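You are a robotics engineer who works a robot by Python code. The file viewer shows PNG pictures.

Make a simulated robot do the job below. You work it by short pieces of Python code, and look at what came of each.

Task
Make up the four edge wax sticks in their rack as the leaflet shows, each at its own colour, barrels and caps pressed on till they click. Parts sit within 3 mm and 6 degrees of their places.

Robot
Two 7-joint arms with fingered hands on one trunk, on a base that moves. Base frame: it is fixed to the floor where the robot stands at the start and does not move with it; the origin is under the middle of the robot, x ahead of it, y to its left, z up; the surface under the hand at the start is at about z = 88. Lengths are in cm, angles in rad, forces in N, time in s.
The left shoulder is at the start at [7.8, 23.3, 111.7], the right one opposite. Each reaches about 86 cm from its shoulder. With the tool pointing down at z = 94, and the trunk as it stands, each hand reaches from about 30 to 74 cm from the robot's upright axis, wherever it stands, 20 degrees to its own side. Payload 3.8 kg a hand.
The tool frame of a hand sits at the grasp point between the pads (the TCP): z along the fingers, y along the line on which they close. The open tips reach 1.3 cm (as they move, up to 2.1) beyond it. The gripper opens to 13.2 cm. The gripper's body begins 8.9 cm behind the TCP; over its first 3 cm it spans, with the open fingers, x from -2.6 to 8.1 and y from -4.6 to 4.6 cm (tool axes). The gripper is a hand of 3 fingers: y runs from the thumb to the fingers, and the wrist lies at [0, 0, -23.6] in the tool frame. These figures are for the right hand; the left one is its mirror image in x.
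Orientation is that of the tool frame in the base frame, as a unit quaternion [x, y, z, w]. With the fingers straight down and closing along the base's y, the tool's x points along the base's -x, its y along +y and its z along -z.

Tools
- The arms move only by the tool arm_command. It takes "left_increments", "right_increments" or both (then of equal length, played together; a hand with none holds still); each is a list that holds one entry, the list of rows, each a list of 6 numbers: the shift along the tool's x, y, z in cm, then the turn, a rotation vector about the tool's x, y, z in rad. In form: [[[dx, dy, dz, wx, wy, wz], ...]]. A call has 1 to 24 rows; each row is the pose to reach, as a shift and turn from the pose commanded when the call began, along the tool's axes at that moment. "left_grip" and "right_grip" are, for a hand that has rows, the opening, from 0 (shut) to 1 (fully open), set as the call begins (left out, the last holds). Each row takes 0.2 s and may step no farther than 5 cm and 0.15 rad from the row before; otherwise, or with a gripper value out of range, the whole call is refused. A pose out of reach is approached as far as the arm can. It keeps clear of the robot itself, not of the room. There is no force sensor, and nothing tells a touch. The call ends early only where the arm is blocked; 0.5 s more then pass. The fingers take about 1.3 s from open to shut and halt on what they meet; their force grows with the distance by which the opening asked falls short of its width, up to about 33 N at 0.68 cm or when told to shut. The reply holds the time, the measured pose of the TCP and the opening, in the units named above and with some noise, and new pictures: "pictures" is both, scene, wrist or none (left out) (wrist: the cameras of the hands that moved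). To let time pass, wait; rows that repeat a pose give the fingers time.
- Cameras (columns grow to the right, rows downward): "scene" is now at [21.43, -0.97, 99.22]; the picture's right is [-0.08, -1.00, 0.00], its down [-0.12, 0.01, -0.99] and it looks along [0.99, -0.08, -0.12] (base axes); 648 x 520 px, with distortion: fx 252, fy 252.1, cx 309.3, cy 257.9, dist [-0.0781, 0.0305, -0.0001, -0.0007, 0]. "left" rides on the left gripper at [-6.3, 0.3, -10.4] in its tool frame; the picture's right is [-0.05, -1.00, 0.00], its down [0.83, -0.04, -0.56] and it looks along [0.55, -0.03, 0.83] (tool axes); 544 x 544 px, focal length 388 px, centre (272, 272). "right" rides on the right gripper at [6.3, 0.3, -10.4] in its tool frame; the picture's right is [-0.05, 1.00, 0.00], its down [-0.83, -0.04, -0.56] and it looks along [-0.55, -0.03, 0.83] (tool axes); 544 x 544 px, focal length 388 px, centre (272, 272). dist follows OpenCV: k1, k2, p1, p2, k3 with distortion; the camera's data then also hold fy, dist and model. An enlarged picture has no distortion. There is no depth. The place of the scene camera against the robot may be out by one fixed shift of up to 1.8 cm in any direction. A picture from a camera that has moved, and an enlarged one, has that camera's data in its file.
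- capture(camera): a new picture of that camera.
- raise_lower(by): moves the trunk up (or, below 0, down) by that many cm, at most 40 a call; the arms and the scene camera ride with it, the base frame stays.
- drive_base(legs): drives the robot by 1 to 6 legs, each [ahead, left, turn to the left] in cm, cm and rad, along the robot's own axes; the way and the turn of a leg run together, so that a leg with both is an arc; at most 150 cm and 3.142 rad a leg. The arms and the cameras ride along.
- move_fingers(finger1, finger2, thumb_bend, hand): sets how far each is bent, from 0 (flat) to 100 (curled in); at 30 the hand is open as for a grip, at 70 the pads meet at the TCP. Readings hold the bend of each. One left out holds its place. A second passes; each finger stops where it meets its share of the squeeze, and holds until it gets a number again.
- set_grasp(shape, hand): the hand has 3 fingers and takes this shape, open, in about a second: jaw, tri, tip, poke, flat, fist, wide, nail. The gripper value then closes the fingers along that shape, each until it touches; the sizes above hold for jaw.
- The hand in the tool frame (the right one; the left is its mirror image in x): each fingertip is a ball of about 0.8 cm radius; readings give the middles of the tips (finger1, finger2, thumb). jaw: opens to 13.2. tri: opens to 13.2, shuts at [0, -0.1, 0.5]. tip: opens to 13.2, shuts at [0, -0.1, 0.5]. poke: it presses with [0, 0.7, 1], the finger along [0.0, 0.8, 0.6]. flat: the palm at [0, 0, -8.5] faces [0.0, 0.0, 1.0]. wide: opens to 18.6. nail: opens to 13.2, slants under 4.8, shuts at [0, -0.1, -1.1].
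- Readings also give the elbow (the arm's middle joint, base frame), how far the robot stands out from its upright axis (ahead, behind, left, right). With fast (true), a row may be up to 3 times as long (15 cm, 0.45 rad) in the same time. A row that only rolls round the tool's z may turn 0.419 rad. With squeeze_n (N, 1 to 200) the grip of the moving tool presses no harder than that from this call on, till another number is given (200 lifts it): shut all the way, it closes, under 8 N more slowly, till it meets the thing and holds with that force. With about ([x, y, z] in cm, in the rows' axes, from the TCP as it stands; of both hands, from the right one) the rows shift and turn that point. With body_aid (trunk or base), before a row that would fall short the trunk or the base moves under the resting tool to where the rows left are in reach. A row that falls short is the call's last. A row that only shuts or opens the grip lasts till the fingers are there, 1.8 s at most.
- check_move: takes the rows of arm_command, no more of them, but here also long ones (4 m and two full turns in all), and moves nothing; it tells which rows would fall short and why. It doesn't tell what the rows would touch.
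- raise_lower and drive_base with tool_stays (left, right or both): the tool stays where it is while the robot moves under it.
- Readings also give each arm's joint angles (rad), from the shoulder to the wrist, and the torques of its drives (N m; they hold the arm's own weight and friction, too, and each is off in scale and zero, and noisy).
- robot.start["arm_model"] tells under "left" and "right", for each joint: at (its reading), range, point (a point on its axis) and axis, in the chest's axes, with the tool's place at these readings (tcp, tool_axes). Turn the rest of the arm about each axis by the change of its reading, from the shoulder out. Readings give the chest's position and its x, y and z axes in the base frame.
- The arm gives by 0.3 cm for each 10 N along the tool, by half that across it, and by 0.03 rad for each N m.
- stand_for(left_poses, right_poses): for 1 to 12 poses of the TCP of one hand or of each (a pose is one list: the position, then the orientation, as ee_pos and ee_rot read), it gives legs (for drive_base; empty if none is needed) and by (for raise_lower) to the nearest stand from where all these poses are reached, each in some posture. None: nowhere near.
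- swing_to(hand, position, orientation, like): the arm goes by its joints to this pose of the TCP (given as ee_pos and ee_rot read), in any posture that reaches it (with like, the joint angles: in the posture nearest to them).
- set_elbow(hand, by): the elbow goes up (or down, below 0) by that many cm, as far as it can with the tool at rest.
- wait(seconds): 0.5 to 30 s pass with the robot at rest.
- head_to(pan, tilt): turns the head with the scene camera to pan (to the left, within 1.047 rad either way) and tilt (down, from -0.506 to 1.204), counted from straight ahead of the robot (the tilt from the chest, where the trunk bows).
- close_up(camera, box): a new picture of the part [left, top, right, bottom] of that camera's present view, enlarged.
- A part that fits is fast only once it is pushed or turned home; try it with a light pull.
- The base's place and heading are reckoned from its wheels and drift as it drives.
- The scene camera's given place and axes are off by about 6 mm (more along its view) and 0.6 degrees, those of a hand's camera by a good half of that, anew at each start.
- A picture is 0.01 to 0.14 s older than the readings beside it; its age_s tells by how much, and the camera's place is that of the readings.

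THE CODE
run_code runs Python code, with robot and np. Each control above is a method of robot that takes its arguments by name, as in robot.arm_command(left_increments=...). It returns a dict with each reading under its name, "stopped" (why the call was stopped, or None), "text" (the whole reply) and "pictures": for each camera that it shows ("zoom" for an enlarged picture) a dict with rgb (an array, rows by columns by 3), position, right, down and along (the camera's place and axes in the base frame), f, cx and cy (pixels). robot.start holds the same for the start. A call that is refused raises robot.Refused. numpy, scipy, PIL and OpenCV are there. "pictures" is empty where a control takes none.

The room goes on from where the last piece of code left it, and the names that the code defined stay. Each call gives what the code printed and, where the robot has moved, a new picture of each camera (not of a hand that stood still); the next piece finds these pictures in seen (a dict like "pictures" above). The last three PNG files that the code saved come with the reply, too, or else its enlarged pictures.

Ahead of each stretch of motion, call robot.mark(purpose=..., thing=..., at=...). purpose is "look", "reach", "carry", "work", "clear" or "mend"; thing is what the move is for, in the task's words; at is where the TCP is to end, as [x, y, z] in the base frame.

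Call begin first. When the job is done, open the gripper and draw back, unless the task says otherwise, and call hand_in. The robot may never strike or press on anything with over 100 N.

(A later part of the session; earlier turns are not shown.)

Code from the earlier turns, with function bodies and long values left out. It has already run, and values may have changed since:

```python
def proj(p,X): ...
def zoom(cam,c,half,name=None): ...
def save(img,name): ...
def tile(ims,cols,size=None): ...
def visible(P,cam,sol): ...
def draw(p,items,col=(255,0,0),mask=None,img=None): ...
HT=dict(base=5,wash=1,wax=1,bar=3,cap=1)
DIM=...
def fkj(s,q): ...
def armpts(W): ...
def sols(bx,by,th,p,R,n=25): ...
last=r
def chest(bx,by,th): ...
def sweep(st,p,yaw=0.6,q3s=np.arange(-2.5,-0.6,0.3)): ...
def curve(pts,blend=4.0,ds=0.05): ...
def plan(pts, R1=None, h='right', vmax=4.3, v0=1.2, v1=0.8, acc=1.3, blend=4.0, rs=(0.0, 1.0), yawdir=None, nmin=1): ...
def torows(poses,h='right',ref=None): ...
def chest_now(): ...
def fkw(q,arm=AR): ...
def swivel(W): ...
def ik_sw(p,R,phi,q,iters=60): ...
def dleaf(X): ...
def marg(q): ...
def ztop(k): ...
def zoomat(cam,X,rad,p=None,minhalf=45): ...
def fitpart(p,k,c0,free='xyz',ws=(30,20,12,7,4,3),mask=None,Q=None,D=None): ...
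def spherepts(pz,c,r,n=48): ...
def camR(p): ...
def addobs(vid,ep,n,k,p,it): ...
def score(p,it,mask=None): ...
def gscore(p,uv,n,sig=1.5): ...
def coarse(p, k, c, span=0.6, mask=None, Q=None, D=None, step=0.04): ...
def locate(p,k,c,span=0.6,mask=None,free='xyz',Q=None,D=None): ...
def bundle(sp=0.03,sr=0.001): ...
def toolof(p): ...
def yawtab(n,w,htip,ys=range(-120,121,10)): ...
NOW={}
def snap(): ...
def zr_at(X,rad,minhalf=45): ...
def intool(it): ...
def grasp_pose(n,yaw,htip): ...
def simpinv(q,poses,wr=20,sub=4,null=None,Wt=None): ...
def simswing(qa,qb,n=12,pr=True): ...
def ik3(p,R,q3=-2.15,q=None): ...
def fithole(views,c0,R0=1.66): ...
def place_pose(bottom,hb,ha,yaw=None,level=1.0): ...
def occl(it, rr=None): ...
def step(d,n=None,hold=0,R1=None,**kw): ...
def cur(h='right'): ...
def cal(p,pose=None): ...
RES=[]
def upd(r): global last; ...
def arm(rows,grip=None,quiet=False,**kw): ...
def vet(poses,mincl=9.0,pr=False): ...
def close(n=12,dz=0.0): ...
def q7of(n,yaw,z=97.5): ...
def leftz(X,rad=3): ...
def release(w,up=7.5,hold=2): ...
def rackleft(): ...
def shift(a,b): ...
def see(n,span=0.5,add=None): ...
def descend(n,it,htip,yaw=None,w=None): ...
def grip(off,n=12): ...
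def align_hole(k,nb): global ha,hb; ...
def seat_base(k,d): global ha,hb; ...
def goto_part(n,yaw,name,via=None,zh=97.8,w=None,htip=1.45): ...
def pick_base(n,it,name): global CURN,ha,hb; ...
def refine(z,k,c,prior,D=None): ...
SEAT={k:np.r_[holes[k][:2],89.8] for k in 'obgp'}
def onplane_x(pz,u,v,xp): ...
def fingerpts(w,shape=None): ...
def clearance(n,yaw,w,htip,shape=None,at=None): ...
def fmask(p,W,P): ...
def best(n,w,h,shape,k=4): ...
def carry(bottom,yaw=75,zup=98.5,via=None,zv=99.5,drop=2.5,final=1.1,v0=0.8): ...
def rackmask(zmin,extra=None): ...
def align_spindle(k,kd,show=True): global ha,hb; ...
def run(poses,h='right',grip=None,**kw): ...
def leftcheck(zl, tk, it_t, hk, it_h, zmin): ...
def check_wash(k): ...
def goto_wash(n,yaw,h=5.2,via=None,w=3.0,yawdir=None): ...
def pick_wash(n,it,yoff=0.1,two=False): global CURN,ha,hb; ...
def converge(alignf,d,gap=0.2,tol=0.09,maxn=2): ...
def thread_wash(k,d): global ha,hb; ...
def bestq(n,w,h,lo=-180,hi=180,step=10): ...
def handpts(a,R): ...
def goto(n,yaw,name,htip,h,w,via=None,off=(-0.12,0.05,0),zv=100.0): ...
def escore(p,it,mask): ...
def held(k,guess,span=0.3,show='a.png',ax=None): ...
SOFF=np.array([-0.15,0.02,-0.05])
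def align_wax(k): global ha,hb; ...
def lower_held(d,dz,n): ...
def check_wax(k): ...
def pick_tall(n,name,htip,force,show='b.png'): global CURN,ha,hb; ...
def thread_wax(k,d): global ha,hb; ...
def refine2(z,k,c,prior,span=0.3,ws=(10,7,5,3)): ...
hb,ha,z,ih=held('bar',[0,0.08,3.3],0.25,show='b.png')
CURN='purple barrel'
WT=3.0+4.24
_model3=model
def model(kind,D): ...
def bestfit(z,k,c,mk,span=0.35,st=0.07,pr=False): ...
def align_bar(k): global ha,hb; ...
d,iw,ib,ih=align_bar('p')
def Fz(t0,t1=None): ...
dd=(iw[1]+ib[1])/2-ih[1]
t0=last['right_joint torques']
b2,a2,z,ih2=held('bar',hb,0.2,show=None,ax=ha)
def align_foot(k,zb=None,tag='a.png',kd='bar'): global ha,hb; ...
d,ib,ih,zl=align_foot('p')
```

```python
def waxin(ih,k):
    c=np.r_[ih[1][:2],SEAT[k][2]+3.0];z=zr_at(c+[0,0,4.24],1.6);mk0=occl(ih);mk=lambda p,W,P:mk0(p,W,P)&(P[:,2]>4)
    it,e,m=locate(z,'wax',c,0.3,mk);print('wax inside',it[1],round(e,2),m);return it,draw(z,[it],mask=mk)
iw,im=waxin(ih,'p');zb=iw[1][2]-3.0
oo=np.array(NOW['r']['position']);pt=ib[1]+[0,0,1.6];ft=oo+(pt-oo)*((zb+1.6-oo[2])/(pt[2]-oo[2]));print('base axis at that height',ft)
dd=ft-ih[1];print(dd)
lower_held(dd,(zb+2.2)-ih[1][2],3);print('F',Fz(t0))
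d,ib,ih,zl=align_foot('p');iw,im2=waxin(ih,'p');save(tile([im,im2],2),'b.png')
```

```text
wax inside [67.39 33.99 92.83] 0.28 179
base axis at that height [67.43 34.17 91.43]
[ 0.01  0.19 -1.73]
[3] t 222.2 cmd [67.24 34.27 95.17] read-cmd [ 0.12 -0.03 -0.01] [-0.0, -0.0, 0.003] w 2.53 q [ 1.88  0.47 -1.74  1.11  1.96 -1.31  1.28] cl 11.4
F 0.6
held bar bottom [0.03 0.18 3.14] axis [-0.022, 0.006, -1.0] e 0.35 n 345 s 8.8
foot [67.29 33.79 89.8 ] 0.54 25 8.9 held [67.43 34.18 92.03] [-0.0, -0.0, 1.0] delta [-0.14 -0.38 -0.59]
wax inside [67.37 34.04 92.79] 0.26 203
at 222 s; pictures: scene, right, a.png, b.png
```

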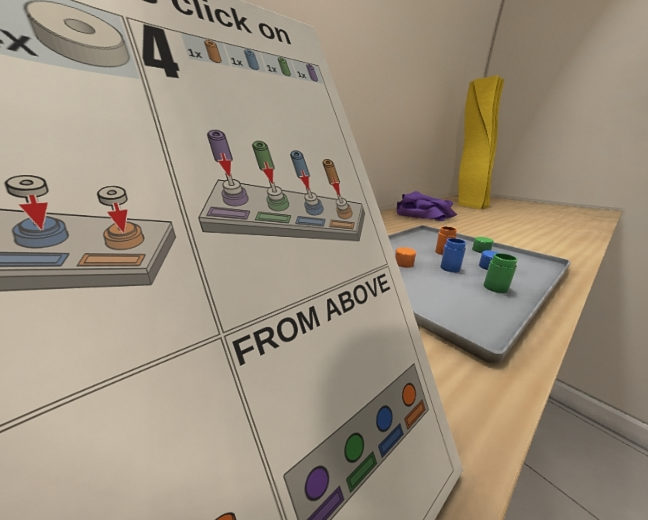

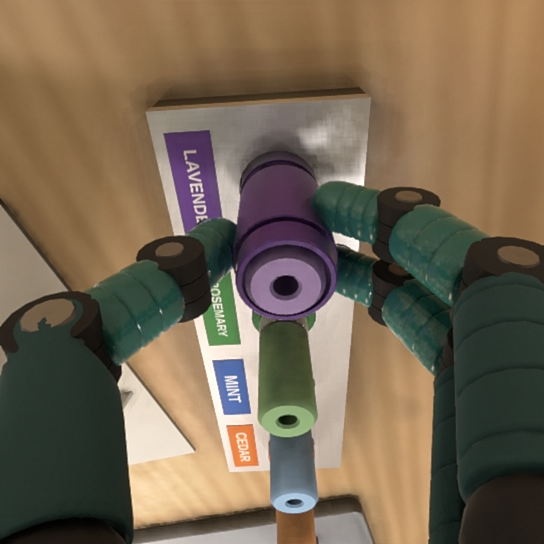

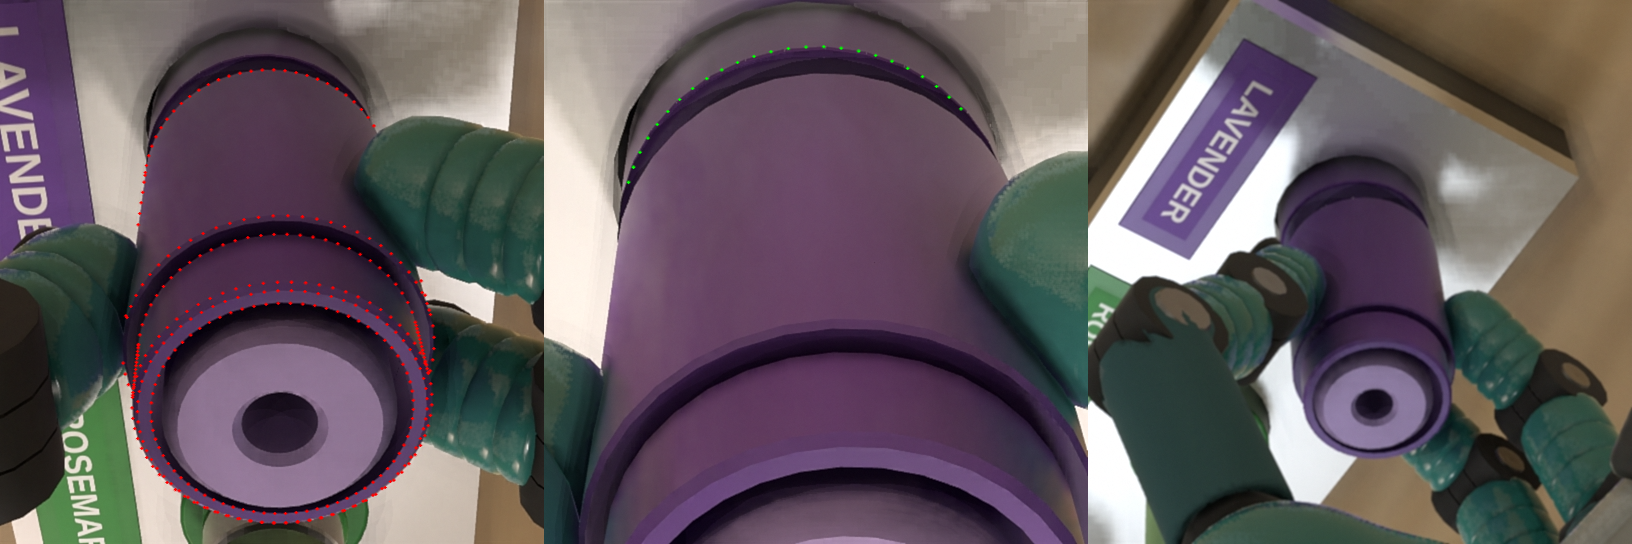

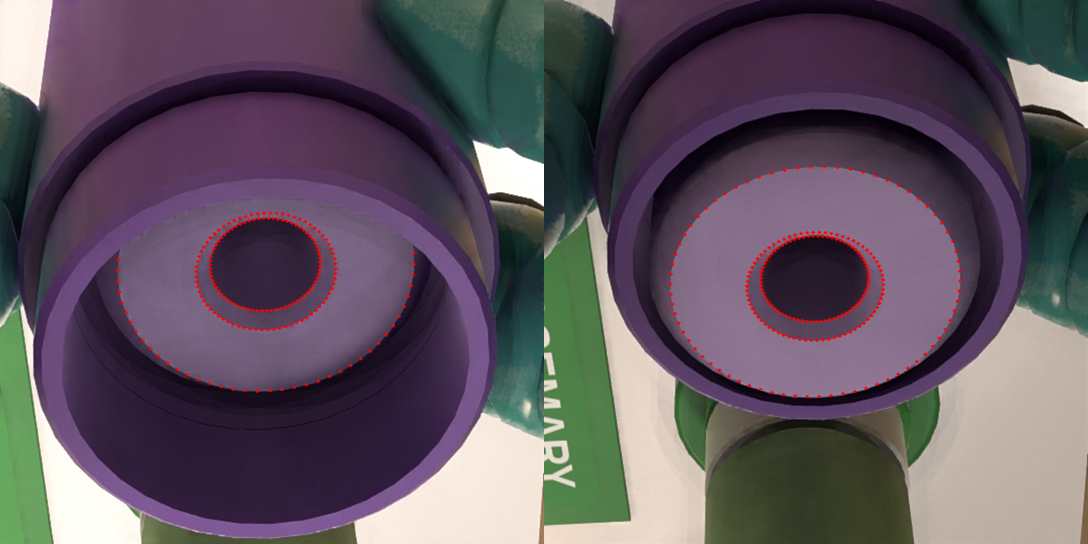

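```python
_model4=model
def model(kind,D):
    if kind=='rings':return [(1.638,0.63),(1.6,1.59)],[],[(0,1.6,0,1.59),(0,1.55,1.59,7)]
    return _model4(kind,D)
DIM['rings']=[7.0];HT['rings']=0
def rings(ih,zb):
    c=np.r_[ih[1][:2],zb];z=zr_at(c+[0,0,1.5],1.9);it,e,m=fitpart(z,'rings',c,'xy',ws=(9,5,3),mask=fmask);print('rings',it[1],round(e,2),m,'base - barrel',it[1]-ih[1]);return it,draw(z,[it],(0,255,0),mask=fmask)
ir,im=rings(ih,89.8)
dd=np.clip(ir[1]-ih[1],-0.08,0.08)
robot.mark(purpose='work',thing='purple barrel',at=[float(v) for v in cur()[0]-[0,0,0.9]])
t0=last['right_joint torques']
step([dd[0],dd[1],-0.7],4);print('F',Fz(t0),last['right_fingertips'])
b2,a2,z,ih=held('bar',hb,0.2,show=None,ax=ha);iw,im2=waxin(ih,'p');print('barrel bottom - wax bottom',ih[1]-iw[1])
save(tile([im,zr_at(ih[1],1.9)['rgb'],leftz(ih[1]+[0,0,1],2)['rgb']],3),'a.png')
```

```text
rings [67.38 34.15 89.8 ] 0.95 60 base - barrel [-0.05 -0.03 -2.23]
[4] t 223.5 cmd [67.19 34.24 94.47] read-cmd [ 0.17 -0.13  0.1 ] [-0.0, -0.002, 0.003] w 2.54 q [ 1.87  0.47 -1.74  1.11  1.95 -1.3   1.29] cl 11.1
F 2.6 [[1.16, 1.92, 0.37], [-1.15, 1.99, 0.41], [0.03, -1.83, 0.43]]
held bar bottom [0.01 0.18 3.12] axis [-0.019, 0.006, -1.0] e 0.37 n 285 s 6.3
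wax inside [67.39 34.08 92.71] 0.28 208
barrel bottom - wax bottom [-0.02  0.05 -1.35]
at 223 s; pictures: scene, right, a.png
```

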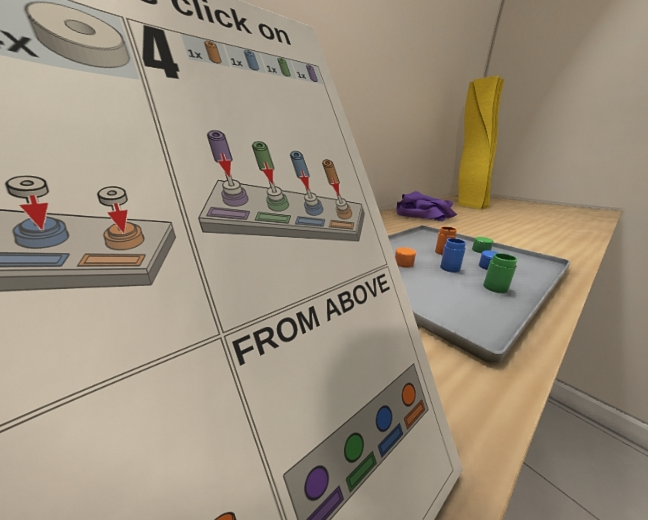

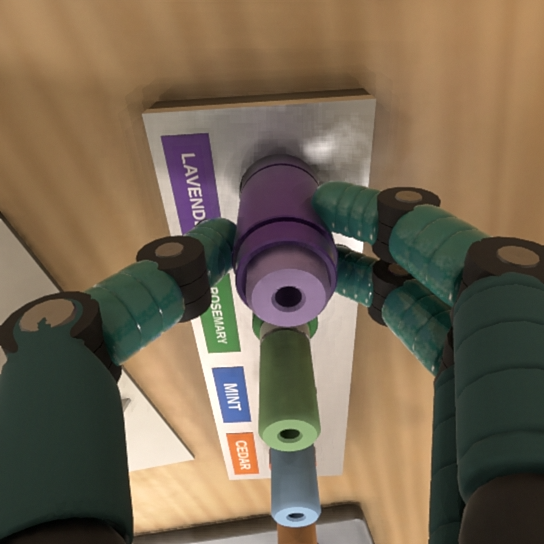

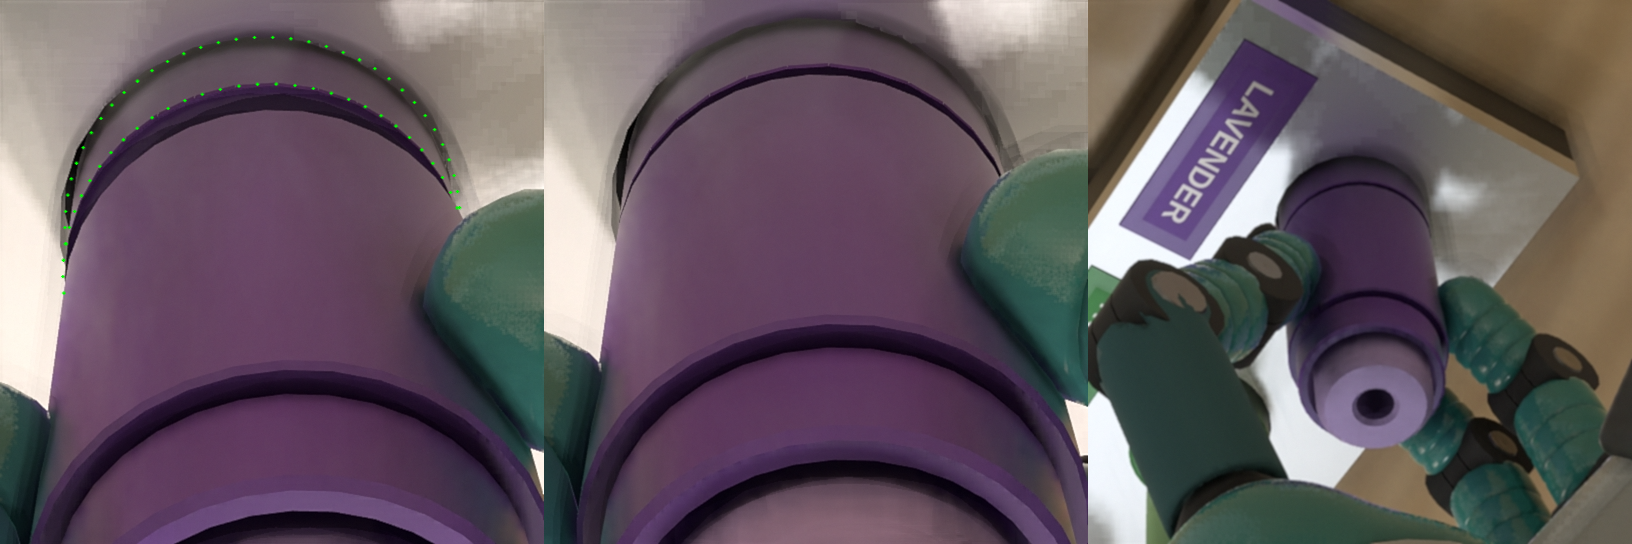

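```python
def joint(k,kd='bar'):
    b2,a2,z,ih=held(kd,hb,0.25,show=None,ax=ha);iw,im2=waxin(ih,k);print('barrel bottom - wax bottom',ih[1]-iw[1]);return b2,ih,iw
step([0,0,-0.7],4,hold=1);print('F',Fz(t0),last['right_fingertips'])
b2,ih,iw=joint('p');zlp=leftz(SEAT['p']+[0,0,2.5],2)
save(tile([zr_at(ih[1],1.9)['rgb'],zlp['rgb']],2),'a.png')
```

```text
[5] t 224.7 cmd [67.19 34.24 93.77] read-cmd [ 0.18 -0.    0.58] [0.001, -0.005, 0.002] w 2.53 q [ 1.86  0.46 -1.74  1.11  1.95 -1.29  1.29] cl 10.9
F 9.3 [[1.16, 1.92, 0.37], [-1.15, 1.99, 0.41], [-0.03, -1.78, 0.29]]
held bar bottom [-0.    0.19  3.03] axis [-0.014, 0.013, -1.0] e 0.33 n 266 s 6.3
wax inside [67.48 34.45 92.81] 0.95 92
barrel bottom - wax bottom [-0.1  -0.33 -2.07]
at 225 s; pictures: scene, a.png
```

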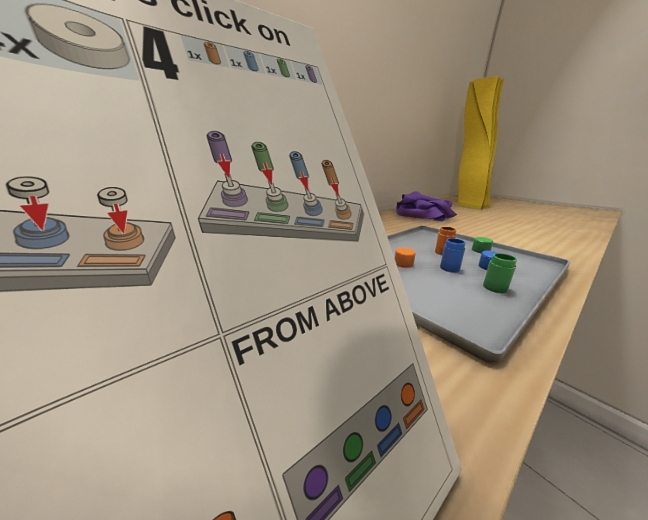

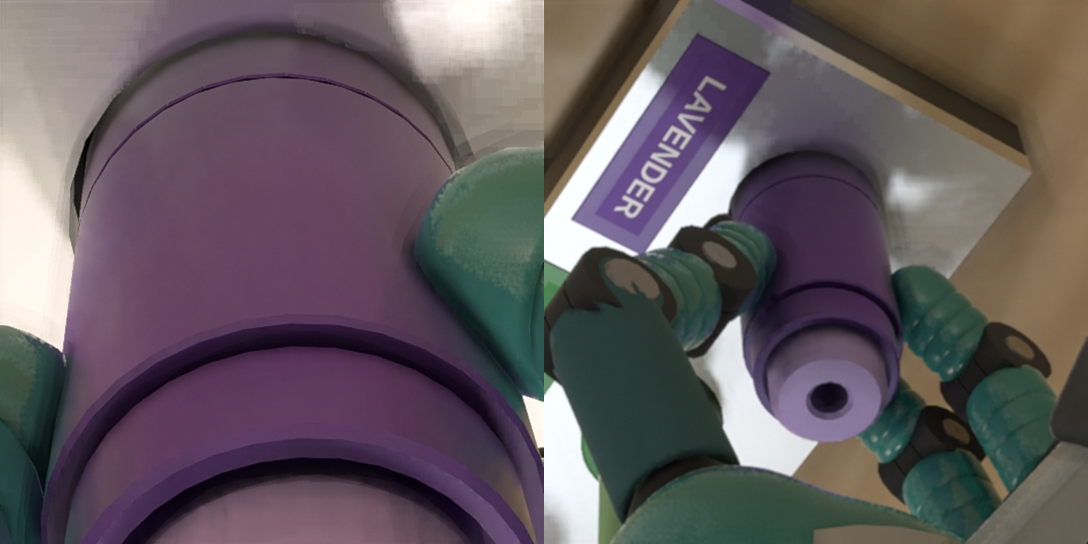

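```python
def waxin(ih,k,dz=1.42):
    c=ih[1]+[0,0,dz];z=zr_at(c+[0,0,4.24],1.6);mk0=occl(ih);mk=lambda p,W,P:mk0(p,W,P)&(P[:,2]>4)
    it,e,m=locate(z,'wax',c,0.3,mk);print('wax inside',it[1],round(e,2),m);return it,draw(z,[it],mask=mk)
b2,ih,iw=joint('p')
def lbox(X,rad=2):
    L=robot.capture(camera='left')['pictures']['left'];uv=proj(L,X)[0];return uv
uvL=lbox(SEAT['p']+[0,0,2.5]);A0=zoom('left',uvL,45)['rgb'];B0=zr_at(ih[1],1.9)['rgb']
step([0,0,1.05],4);print('F',Fz(t0))
b2,ih,iw=joint('p');A1=zoom('left',uvL,45)['rgb'];B1=zr_at(ih[1],1.9)['rgb']
save(tile([B0,B1,A0,A1],2),'a.png')
```

```text
held bar bottom [-0.    0.19  3.04] axis [-0.014, 0.013, -1.0] e 0.31 n 264 s 6.3
wax inside [67.41 34.09 92.2 ] 0.31 205
barrel bottom - wax bottom [-0.04  0.03 -1.47]
[4] t 225.8 cmd [67.19 34.24 94.82] read-cmd [ 0.15 -0.05  0.03] [-0.001, -0.003, 0.005] w 2.52 q [ 1.89  0.47 -1.76  1.12  1.97 -1.29  1.28] cl 11.5
F -0.1
held bar bottom [-0.    0.18  3.11] axis [-0.013, 0.014, -1.0] e 0.34 n 268 s 6.3
wax inside [67.42 34.1  93.17] 0.33 201
barrel bottom - wax bottom [-0.05  0.03 -1.46]
at 226 s; pictures: scene, right, a.png
```

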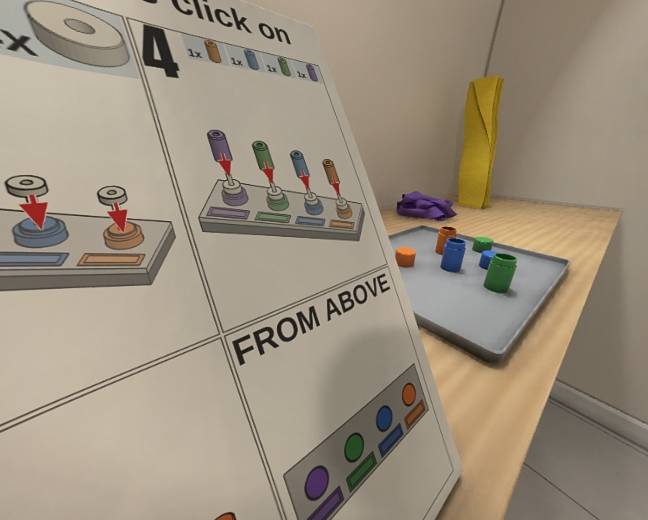

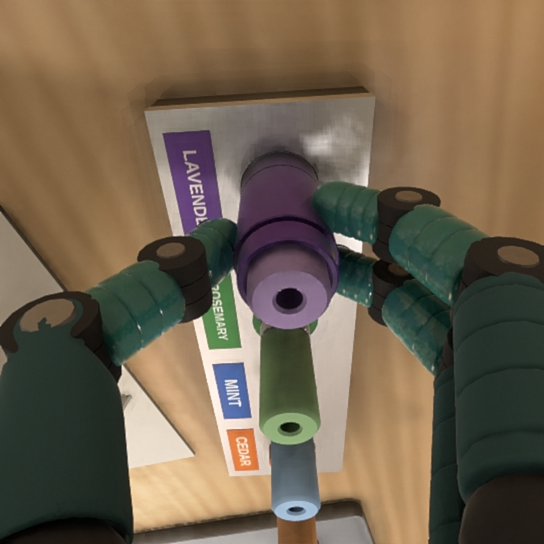

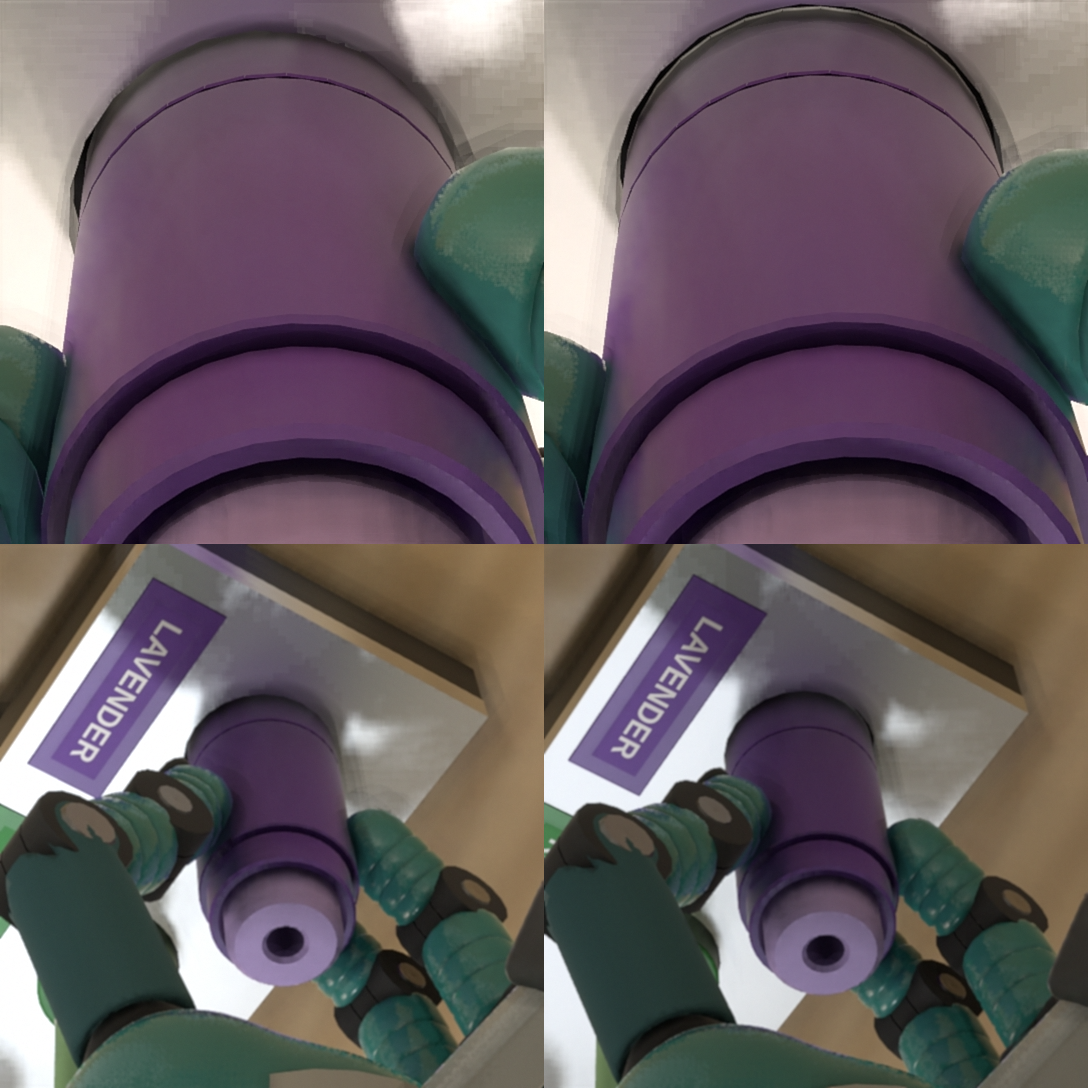

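```python
step([0,0,-0.45],2);print('F',Fz(t0))
release(4.2,5.0)
def check_bar(k):
    c=SEAT[k]+SOFF+[0,0,1.6];z=zr_at(c+[0,0,2.5],3.0)
    mk=lambda p,W,P:fmask(p,W,P)&visible(W-c,np.array(p['position'])-c,[(0,1.17,1,5.6)])
    it,e,m=locate(z,'bar',c,0.35,mk);print('barrel on',k,it[1],round(e,2),m)
    save(tile([draw(z,[it],mask=mk),leftz(c+[0,0,1],2)['rgb']],2),'b.png');return it
it=check_bar('p');assert it[1][2]<91.6
goto('bar_g',-150,'green barrel',2.9,4.8,4.2,zv=100.5,off=(-0.2,0.08,0))
pick_tall('bar_g','green barrel',2.9,26,show='d.png')
carry(SEAT['g']+SOFF+[0,0.05,WT+0.7],yaw=-105,zup=99.5,via=[[61.5,2,103]],drop=2.0,final=6.3)
d,iw,ib,ih=align_bar('g')
```

```text
[2] t 226.7 cmd [67.19 34.24 94.37] read-cmd [ 0.11 -0.1   0.12] [-0.001, -0.002, 0.003] w 2.52 q [ 1.88  0.46 -1.76  1.11  1.97 -1.29  1.28] cl 11.3
F 1.4
[6] t 229.2 cmd [67.19 34.24 99.37] read-cmd [ 0.11 -0.1   0.05] [0.001, -0.001, 0.003] w 4.24 q [ 1.94  0.5  -1.72  1.11  2.   -1.37  1.27] cl 13.8
barrel on p [67.36 34.12 91.3 ] 0.35 302
[17] t 233.1 cmd [ 41.59 -14.35  96.6 ] read-cmd [ 0.22 -0.26  0.09] [-0.001, -0.003, 0.003] w 4.24 q [ 1.95  2.23 -2.03  2.22  1.65 -1.36  1.45] cl 30.2
bar_g [ 41.76 -14.35  88.4 ] d [-0.07  0.15 -0.05] e 0.32 n 397
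[5] t 234.5 cmd [ 41.72 -14.28  91.75] read-cmd [ 0.31 -0.1   0.05] [-0.001, -0.004, 0.003] w 4.24 q [ 1.9   2.16 -2.17  2.21  1.57 -1.18  1.49] cl 29.2
in tool [-0.12  0.08  3.34] e 0.42 n 377
closed t 235.8 w 2.27 [[1.18, 1.81, 0.54], [-1.16, 1.95, 0.55], [-0.02, -1.96, 0.41]]
held bar bottom [-0.12  0.02  3.24] axis [-0.002, 0.028, -1.0] e 0.30 n 358 s 9.0
[18] t 239.9 cmd [ 65.68  28.02 100.93] read-cmd [ 0.16 -0.06 -0.03] [-0.001, 0.002, 0.002] w 2.28 q [ 1.97  0.73 -1.74  1.4   1.97 -1.31  1.32] cl 16.2
held bar bottom [-0.15  0.04  3.22] axis [0.003, 0.029, -1.0] e 0.27 n 340 s 8.4
[(1.2, [65.68, 27.47]), (1.7, [65.67, 27.55]), (2.1, [65.69, 27.65]), (2.2, [65.73, 27.69]), (2.8, [65.74, 27.75]), (2.7, [65.75, 27.86]), (2.7, [65.75, 27.86]), (3.1, [65.78, 27.96]), (4.8, [65.83, 28.01]), (3.7, [65.79, 28.05]), (2.9, [65.82, 28.18])]
stack [65.83 28.01 89.8 ] 0.85 236 4.8
foot [65.83 28.   89.8 ] 0.71 143
wax [65.76 28.03 92.8 ] 0.55 49
held [65.77 27.84 97.71] [0.002, 0.005, 1.0] delta to wax top [-0.01  0.19 -0.67] to base [ 0.06  0.17 -7.91]
at 240 s; pictures: scene, right, b.png, d.png, a.png
```

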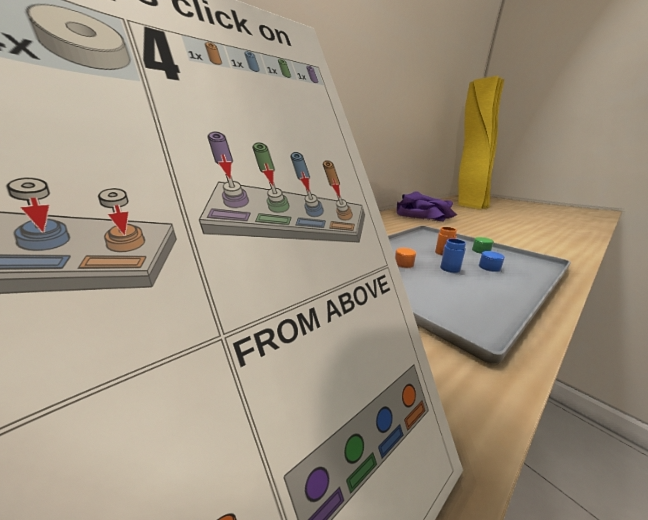

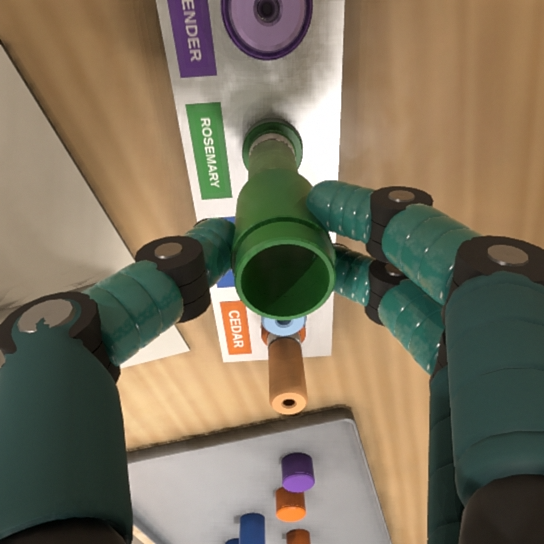

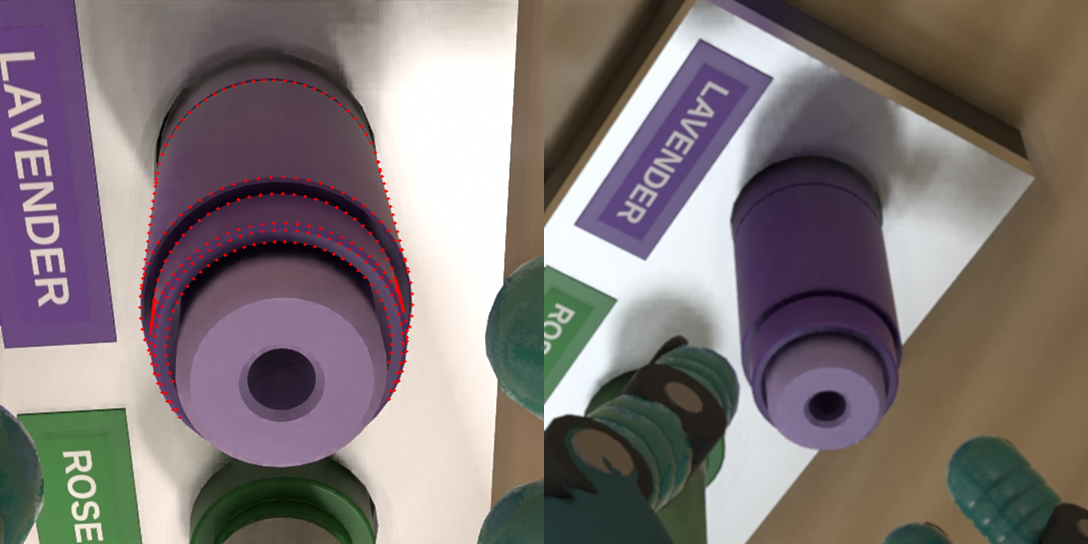

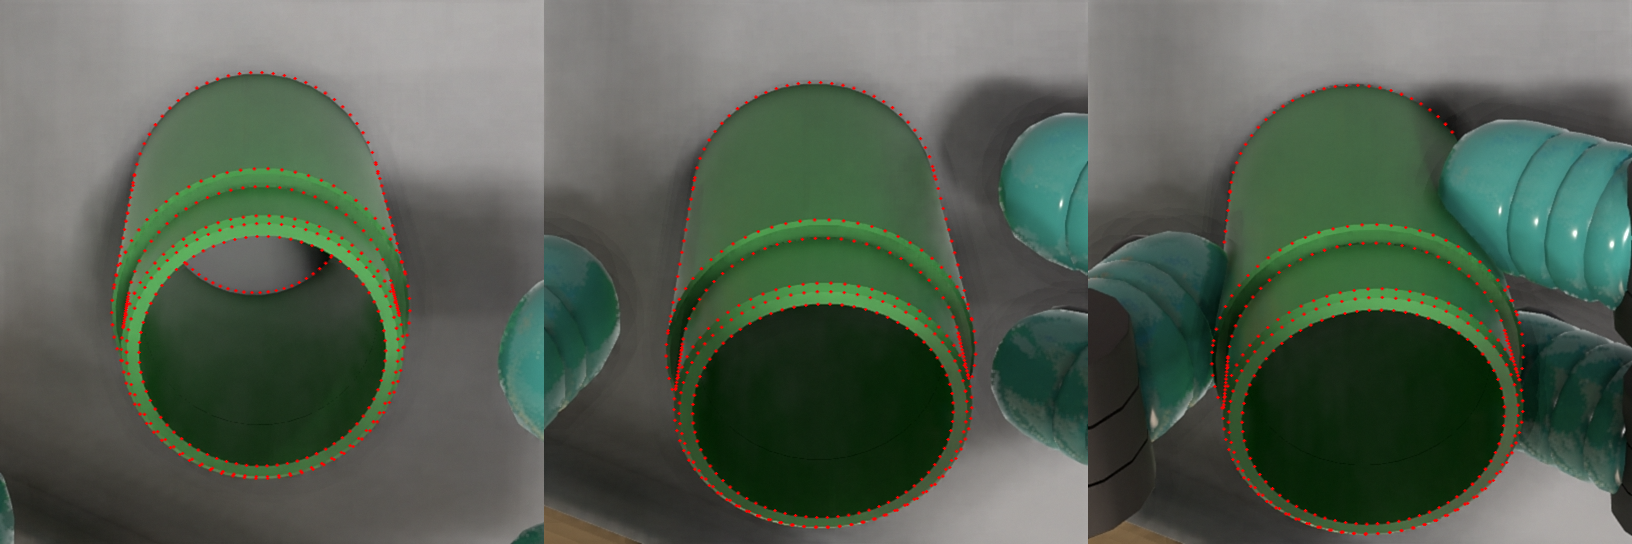

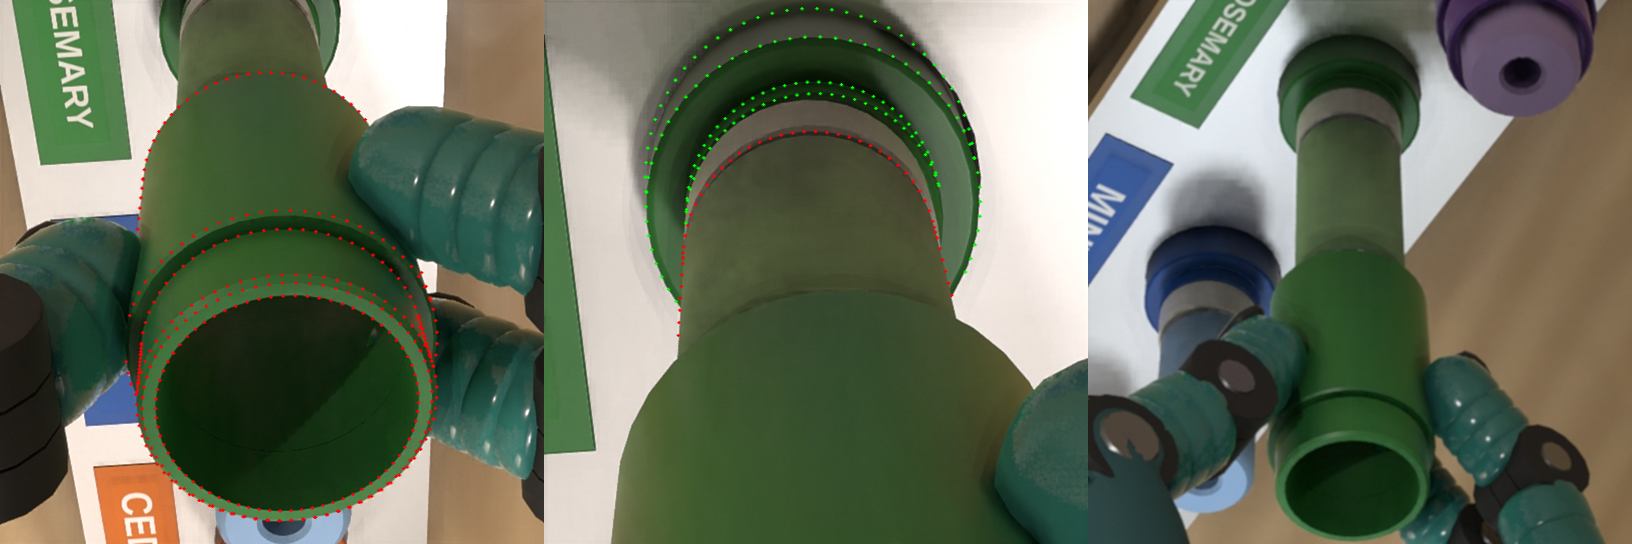

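```python
def bar_down(k,d,iw,ib,ih):
    global t0
    dd=(iw[1]+ib[1])/2-ih[1]
    lower_held(dd,d[2]-1.0,6);t0=last['right_joint torques']
    b2,a2,z,ih2=held('bar',hb,0.2,show=None,ax=ha);assert abs(b2[2]-hb[2])<0.1 and np.linalg.norm(a2-ha)<0.04 and RES[-1][1][2]<0.3
    step([0,0,-(ih2[1][2]-93.2)],4);print('F',Fz(t0))
    d,ib,ih,zl=align_foot(k);iw,im=waxin(ih,k,92.8-ih[1][2]);zb=iw[1][2]-3.05
    oo=np.array(NOW['r']['position']);pt=ib[1]+[0,0,1.6];ft=oo+(pt-oo)*((zb+1.6-oo[2])/(pt[2]-oo[2]));dd=ft-ih[1];print('to shoulder',dd,'wax - barrel',iw[1]-ih[1])
    return dd,ih,iw
def bar_press(k,dd,ih):
    global t0
    assert np.hypot(*dd[:2])<0.25
    robot.mark(purpose='work',thing=CURN,at=[float(v) for v in cur()[0]+[0,0,dd[2]]])
    lower_held(dd,dd[2]+0.15,5);t0=last['right_joint torques']
    b2,ih,iw=joint(k);rel=(ih[1]-iw[1])[2];assert rel<-1.0,'caught high'
    step([0,0,-(rel+1.47)-0.65],5,hold=1);print('F',Fz(t0))
    b2,ih,iw=joint(k);rel=(ih[1]-iw[1])[2]
    uvL=lbox(SEAT[k]+[0,0,2.5]);A0=zoom('left',uvL,45)['rgb'];B0=zr_at(ih[1],1.9)['rgb'];save(tile([B0,A0],2),'c.png');assert rel<-1.41,'not home'
    step([0,0,0.95],3);print('F',Fz(t0))
    b2,ih,iw=joint(k);A1=zoom('left',uvL,45)['rgb'];B1=zr_at(ih[1],1.9)['rgb'];save(tile([B0,B1,A0,A1],4,400),'c.png')
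    assert abs((ih[1]-iw[1])[2]-rel)<0.05,'came free'
    step([0,0,-0.36],2);print('F',Fz(t0))
    release(4.2,5.0);it=check_bar(k);assert it[1][2]<91.6
dd,ih,iw=bar_down('g',d,iw,ib,ih)
```

```text
[6] t 241.4 cmd [65.7  28.18 99.26] read-cmd [ 0.18 -0.07 -0.07] [0.001, 0.0, 0.002] w 2.28 q [ 1.96  0.72 -1.77  1.41  1.97 -1.26  1.33] cl 15.3
held bar bottom [-0.14  0.04  3.22] axis [0.003, 0.029, -1.0] e 0.27 n 344 s 8.3
[4] t 242.6 cmd [65.7  28.18 96.41] read-cmd [0.19 0.03 0.05] [0.002, -0.0, 0.001] w 2.27 q [ 1.92  0.7  -1.78  1.41  1.93 -1.22  1.34] cl 13.8
F 0.1
held bar bottom [-0.13  0.04  3.21] axis [0.002, 0.028, -1.0] e 0.37 n 341 s 8.0
foot [65.73 28.03 89.8 ] 1.08 84 5.0 held [65.8  28.03 93.21] [-0.001, -0.001, 1.0] delta [-0.07 -0.   -1.77]
wax inside [65.68 28.01 92.78] 0.28 177
to shoulder [-0.07 -0.03 -1.88] wax - barrel [-0.12 -0.02 -0.43]
at 243 s; pictures: scene, right, a.png
```

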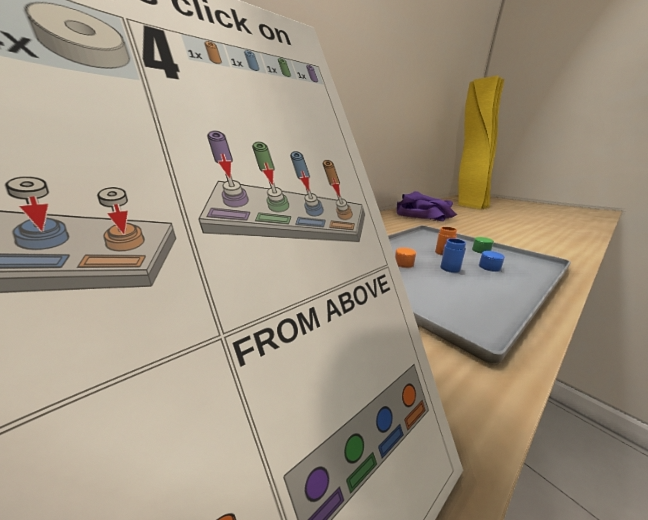

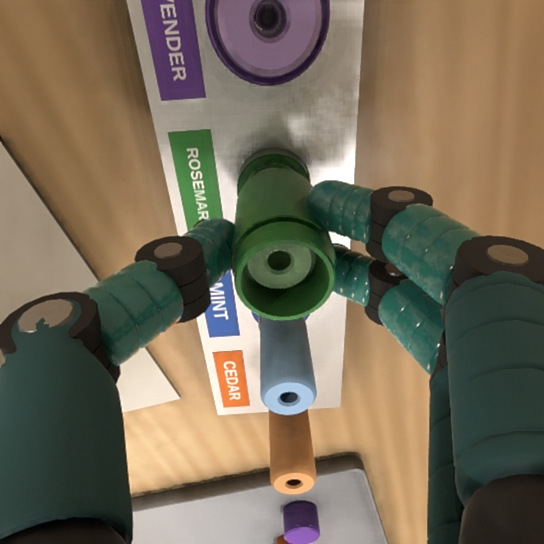

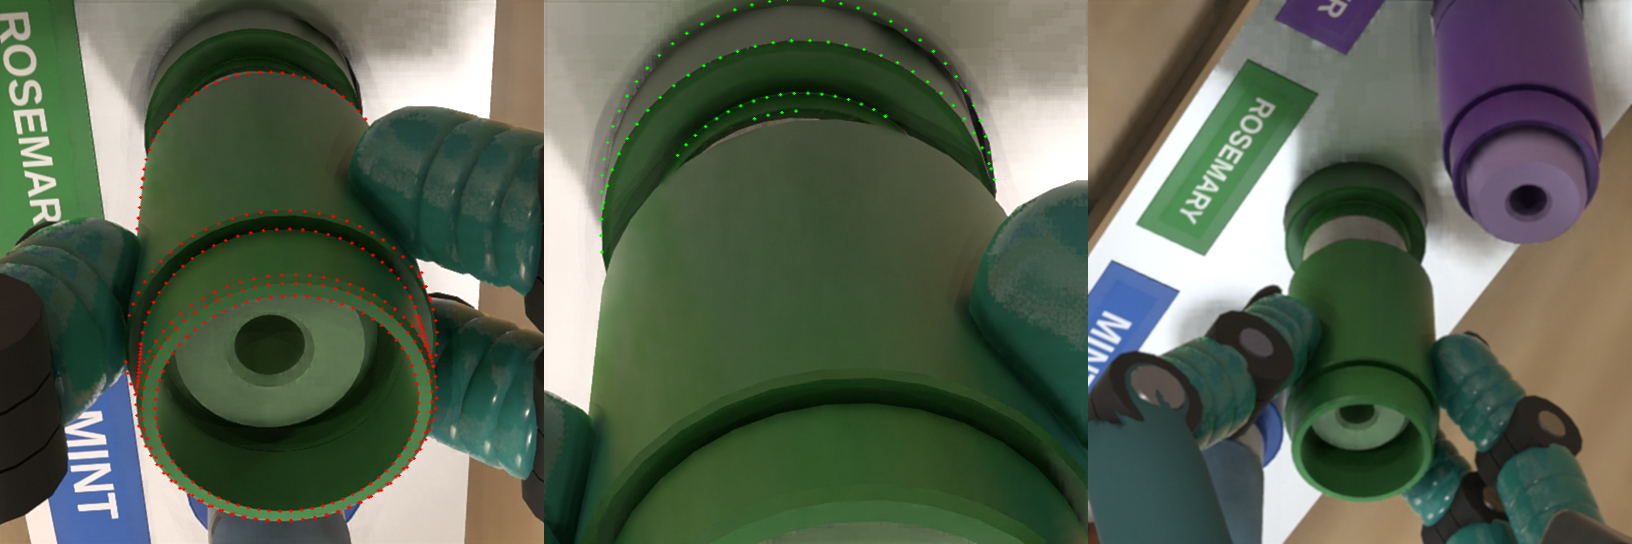

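```python
bar_press('g',dd,ih)
```

```text
[5] t 243.9 cmd [65.63 28.15 94.69] read-cmd [ 0.22 -0.02  0.06] [0.003, -0.0, 0.001] w 2.31 q [ 1.89  0.69 -1.79  1.41  1.91 -1.2   1.35] cl 12.7
held bar bottom [-0.14  0.03  3.2 ] axis [0.004, 0.027, -1.0] e 0.35 n 288 s 6.5
wax inside [65.67 28.03 92.83] 0.28 197
barrel bottom - wax bottom [ 0.05 -0.03 -1.34]
[6] t 245.2 cmd [65.63 28.15 93.91] read-cmd [0.19 0.03 0.52] [0.006, -0.006, 0.001] w 2.35 q [ 1.88  0.69 -1.79  1.41  1.9  -1.19  1.36] cl 12.6
F 11.6
held bar bottom [-0.12  0.04  3.07] axis [-0.006, 0.026, -1.0] e 0.87 n 276 s 3.9
wax inside [65.7  28.03 92.29] 0.3 201
barrel bottom - wax bottom [ 0.02 -0.03 -1.45]
[3] t 246.3 cmd [65.63 28.15 94.86] read-cmd [ 0.29 -0.09  0.04] [0.002, -0.003, 0.003] w 2.35 q [ 1.89  0.69 -1.78  1.41  1.9  -1.2   1.35] cl 12.9
F -1.2
held bar bottom [-0.1   0.04  3.15] axis [-0.011, 0.023, -1.0] e 0.95 n 274 s 3.9
wax inside [65.69 28.02 93.15] 0.31 203
barrel bottom - wax bottom [ 0.05  0.   -1.43]
[2] t 246.8 cmd [65.63 28.15 94.5 ] read-cmd [ 0.32 -0.07 -0.06] [0.002, -0.003, 0.002] w 2.35 q [ 1.88  0.69 -1.78  1.41  1.9  -1.2   1.35] cl 12.7
F 0.3
[6] t 249.3 cmd [65.63 28.15 99.5 ] read-cmd [ 0.11  0.04 -0.06] [0.002, -0.002, 0.003] w 4.2 q [ 1.96  0.72 -1.76  1.42  1.96 -1.27  1.34] cl 15.5
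barrel on g [65.86 27.81 91.37] 0.34 309
at 249 s; pictures: scene, right, c.png, b.png
```

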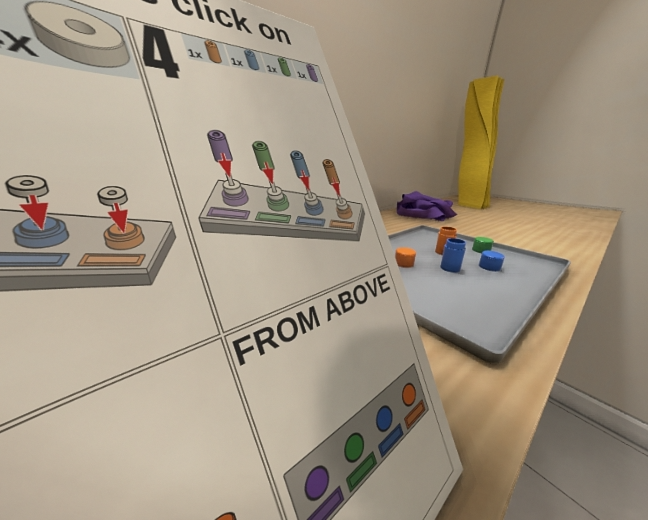

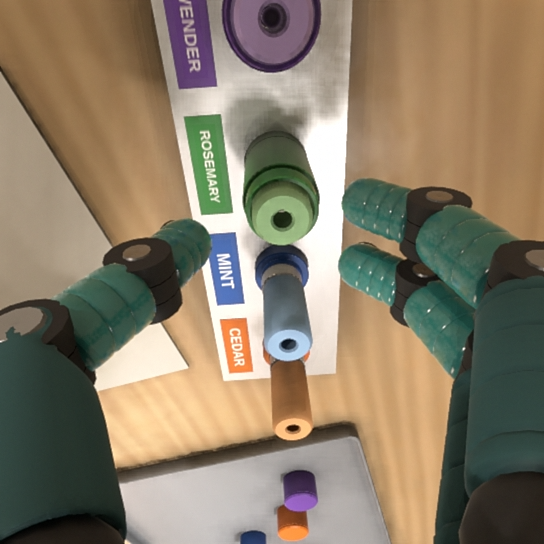

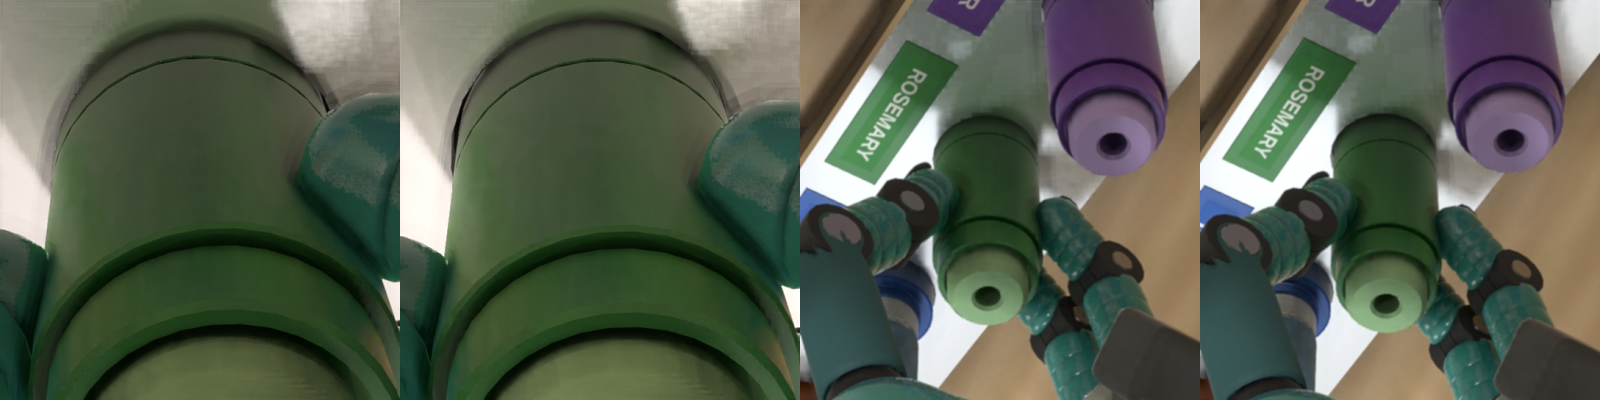

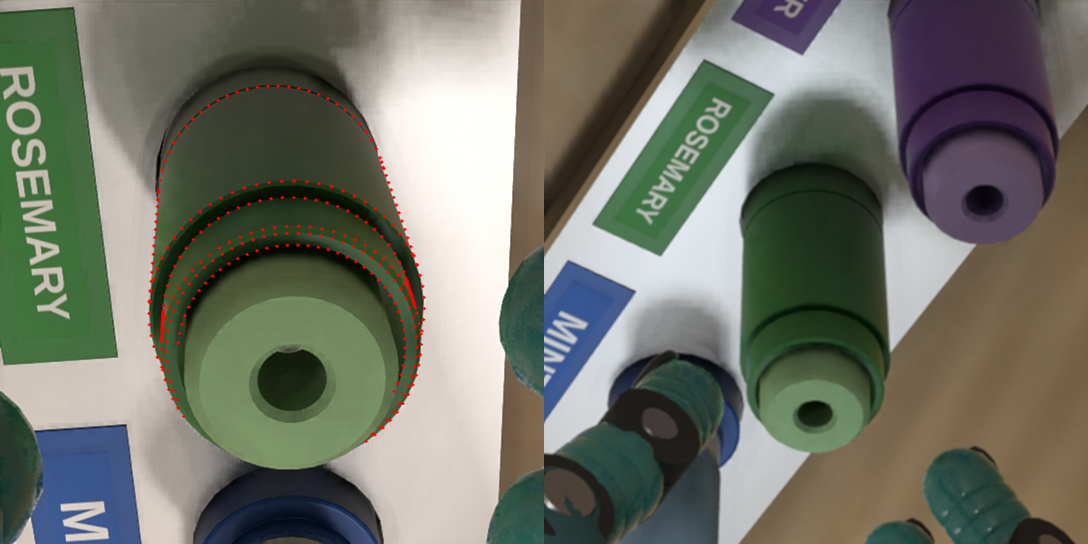

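```python
bestq('bar_b',4.2,3.1,-150,-60,10)
goto('bar_b',-105,'blue barrel',2.9,4.8,4.2,zv=100.5,off=(-0.2,0.08,0)) if clearance('bar_b',np.radians(-105),4.2,3.1,'jaw')[0]>1.0 else goto('bar_b',-80,'blue barrel',2.9,4.8,4.2,zv=100.5,off=(-0.2,0.08,0))
pick_tall('bar_b','blue barrel',2.9,26,show='d.png')
carry(SEAT['b']+SOFF+[0,0.1,WT+0.7],yaw=-105,zup=99.5,via=[[61.5,2,103]],drop=2.0,final=6.3)
d,iw,ib,ih=align_bar('b')
```

```text
bar_b -150:0.6 -140:0.5 -130:0.4 -120:0.7 -110:1.2 -100:1.9 -90:1.9 -80:1.6 -70:1.5 q7@60 -2.28
[15] t 252.8 cmd [ 49.01 -15.85  96.6 ] read-cmd [0.29 0.05 0.23] [-0.001, -0.003, 0.003] w 4.2 q [ 1.81  2.   -1.92  1.98  1.75 -1.28  0.61] cl 30.4
bar_b [ 49.16 -16.07  88.32] d [-0.12 -0.12 -0.13] e 0.36 n 392
[5] t 254.1 cmd [ 49.09 -16.05  91.67] read-cmd [ 0.29 -0.07  0.05] [-0.002, -0.002, 0.002] w 4.2 q [ 1.71  1.94 -1.98  1.96  1.72 -1.11  0.62] cl 30.2
in tool [0.23 0.04 3.25] e 0.31 n 367
trim [0.23 0.   0.  ]
closed t 255.9 w 2.4 [[1.18, 1.81, 0.52], [-1.24, 1.87, 0.54], [0.0, -2.07, 0.28]]
held bar bottom [-0.06 -0.01  3.2 ] axis [0.001, 0.026, -1.0] e 0.29 n 339 s 8.4
[15] t 259.4 cmd [ 64.14  21.79 100.89] read-cmd [0.2  0.08 0.12] [-0.0, -0.001, 0.004] w 2.29 q [ 1.98  0.91 -1.79  1.58  1.96 -1.27  1.31] cl 16.1
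held bar bottom [-0.04 -0.01  3.22] axis [-0.008, 0.026, -1.0] e 0.26 n 340 s 8.5
[(3.0, [64.06, 21.33]), (3.0, [64.06, 21.33]), (2.6, [64.05, 21.43]), (3.2, [64.11, 21.51]), (5.8, [64.14, 21.59]), (5.8, [64.14, 21.59]), (3.2, [64.16, 21.68]), (3.1, [64.19, 21.77]), (2.6, [64.18, 21.83]), (2.8, [64.19, 21.89]), (2.7, [64.23, 21.98])]
stack [64.14 21.59 89.8 ] 0.87 254 5.8
foot [64.14 21.59 89.8 ] 0.97 147
wax [64.14 21.59 92.8 ] 0.23 42
held [64.21 21.73 97.67] [-0.003, -0.009, 1.0] delta to wax top [-0.07 -0.14 -0.63] to base [-0.07 -0.15 -7.87]
at 259 s; pictures: scene, right, d.png, a.png
```

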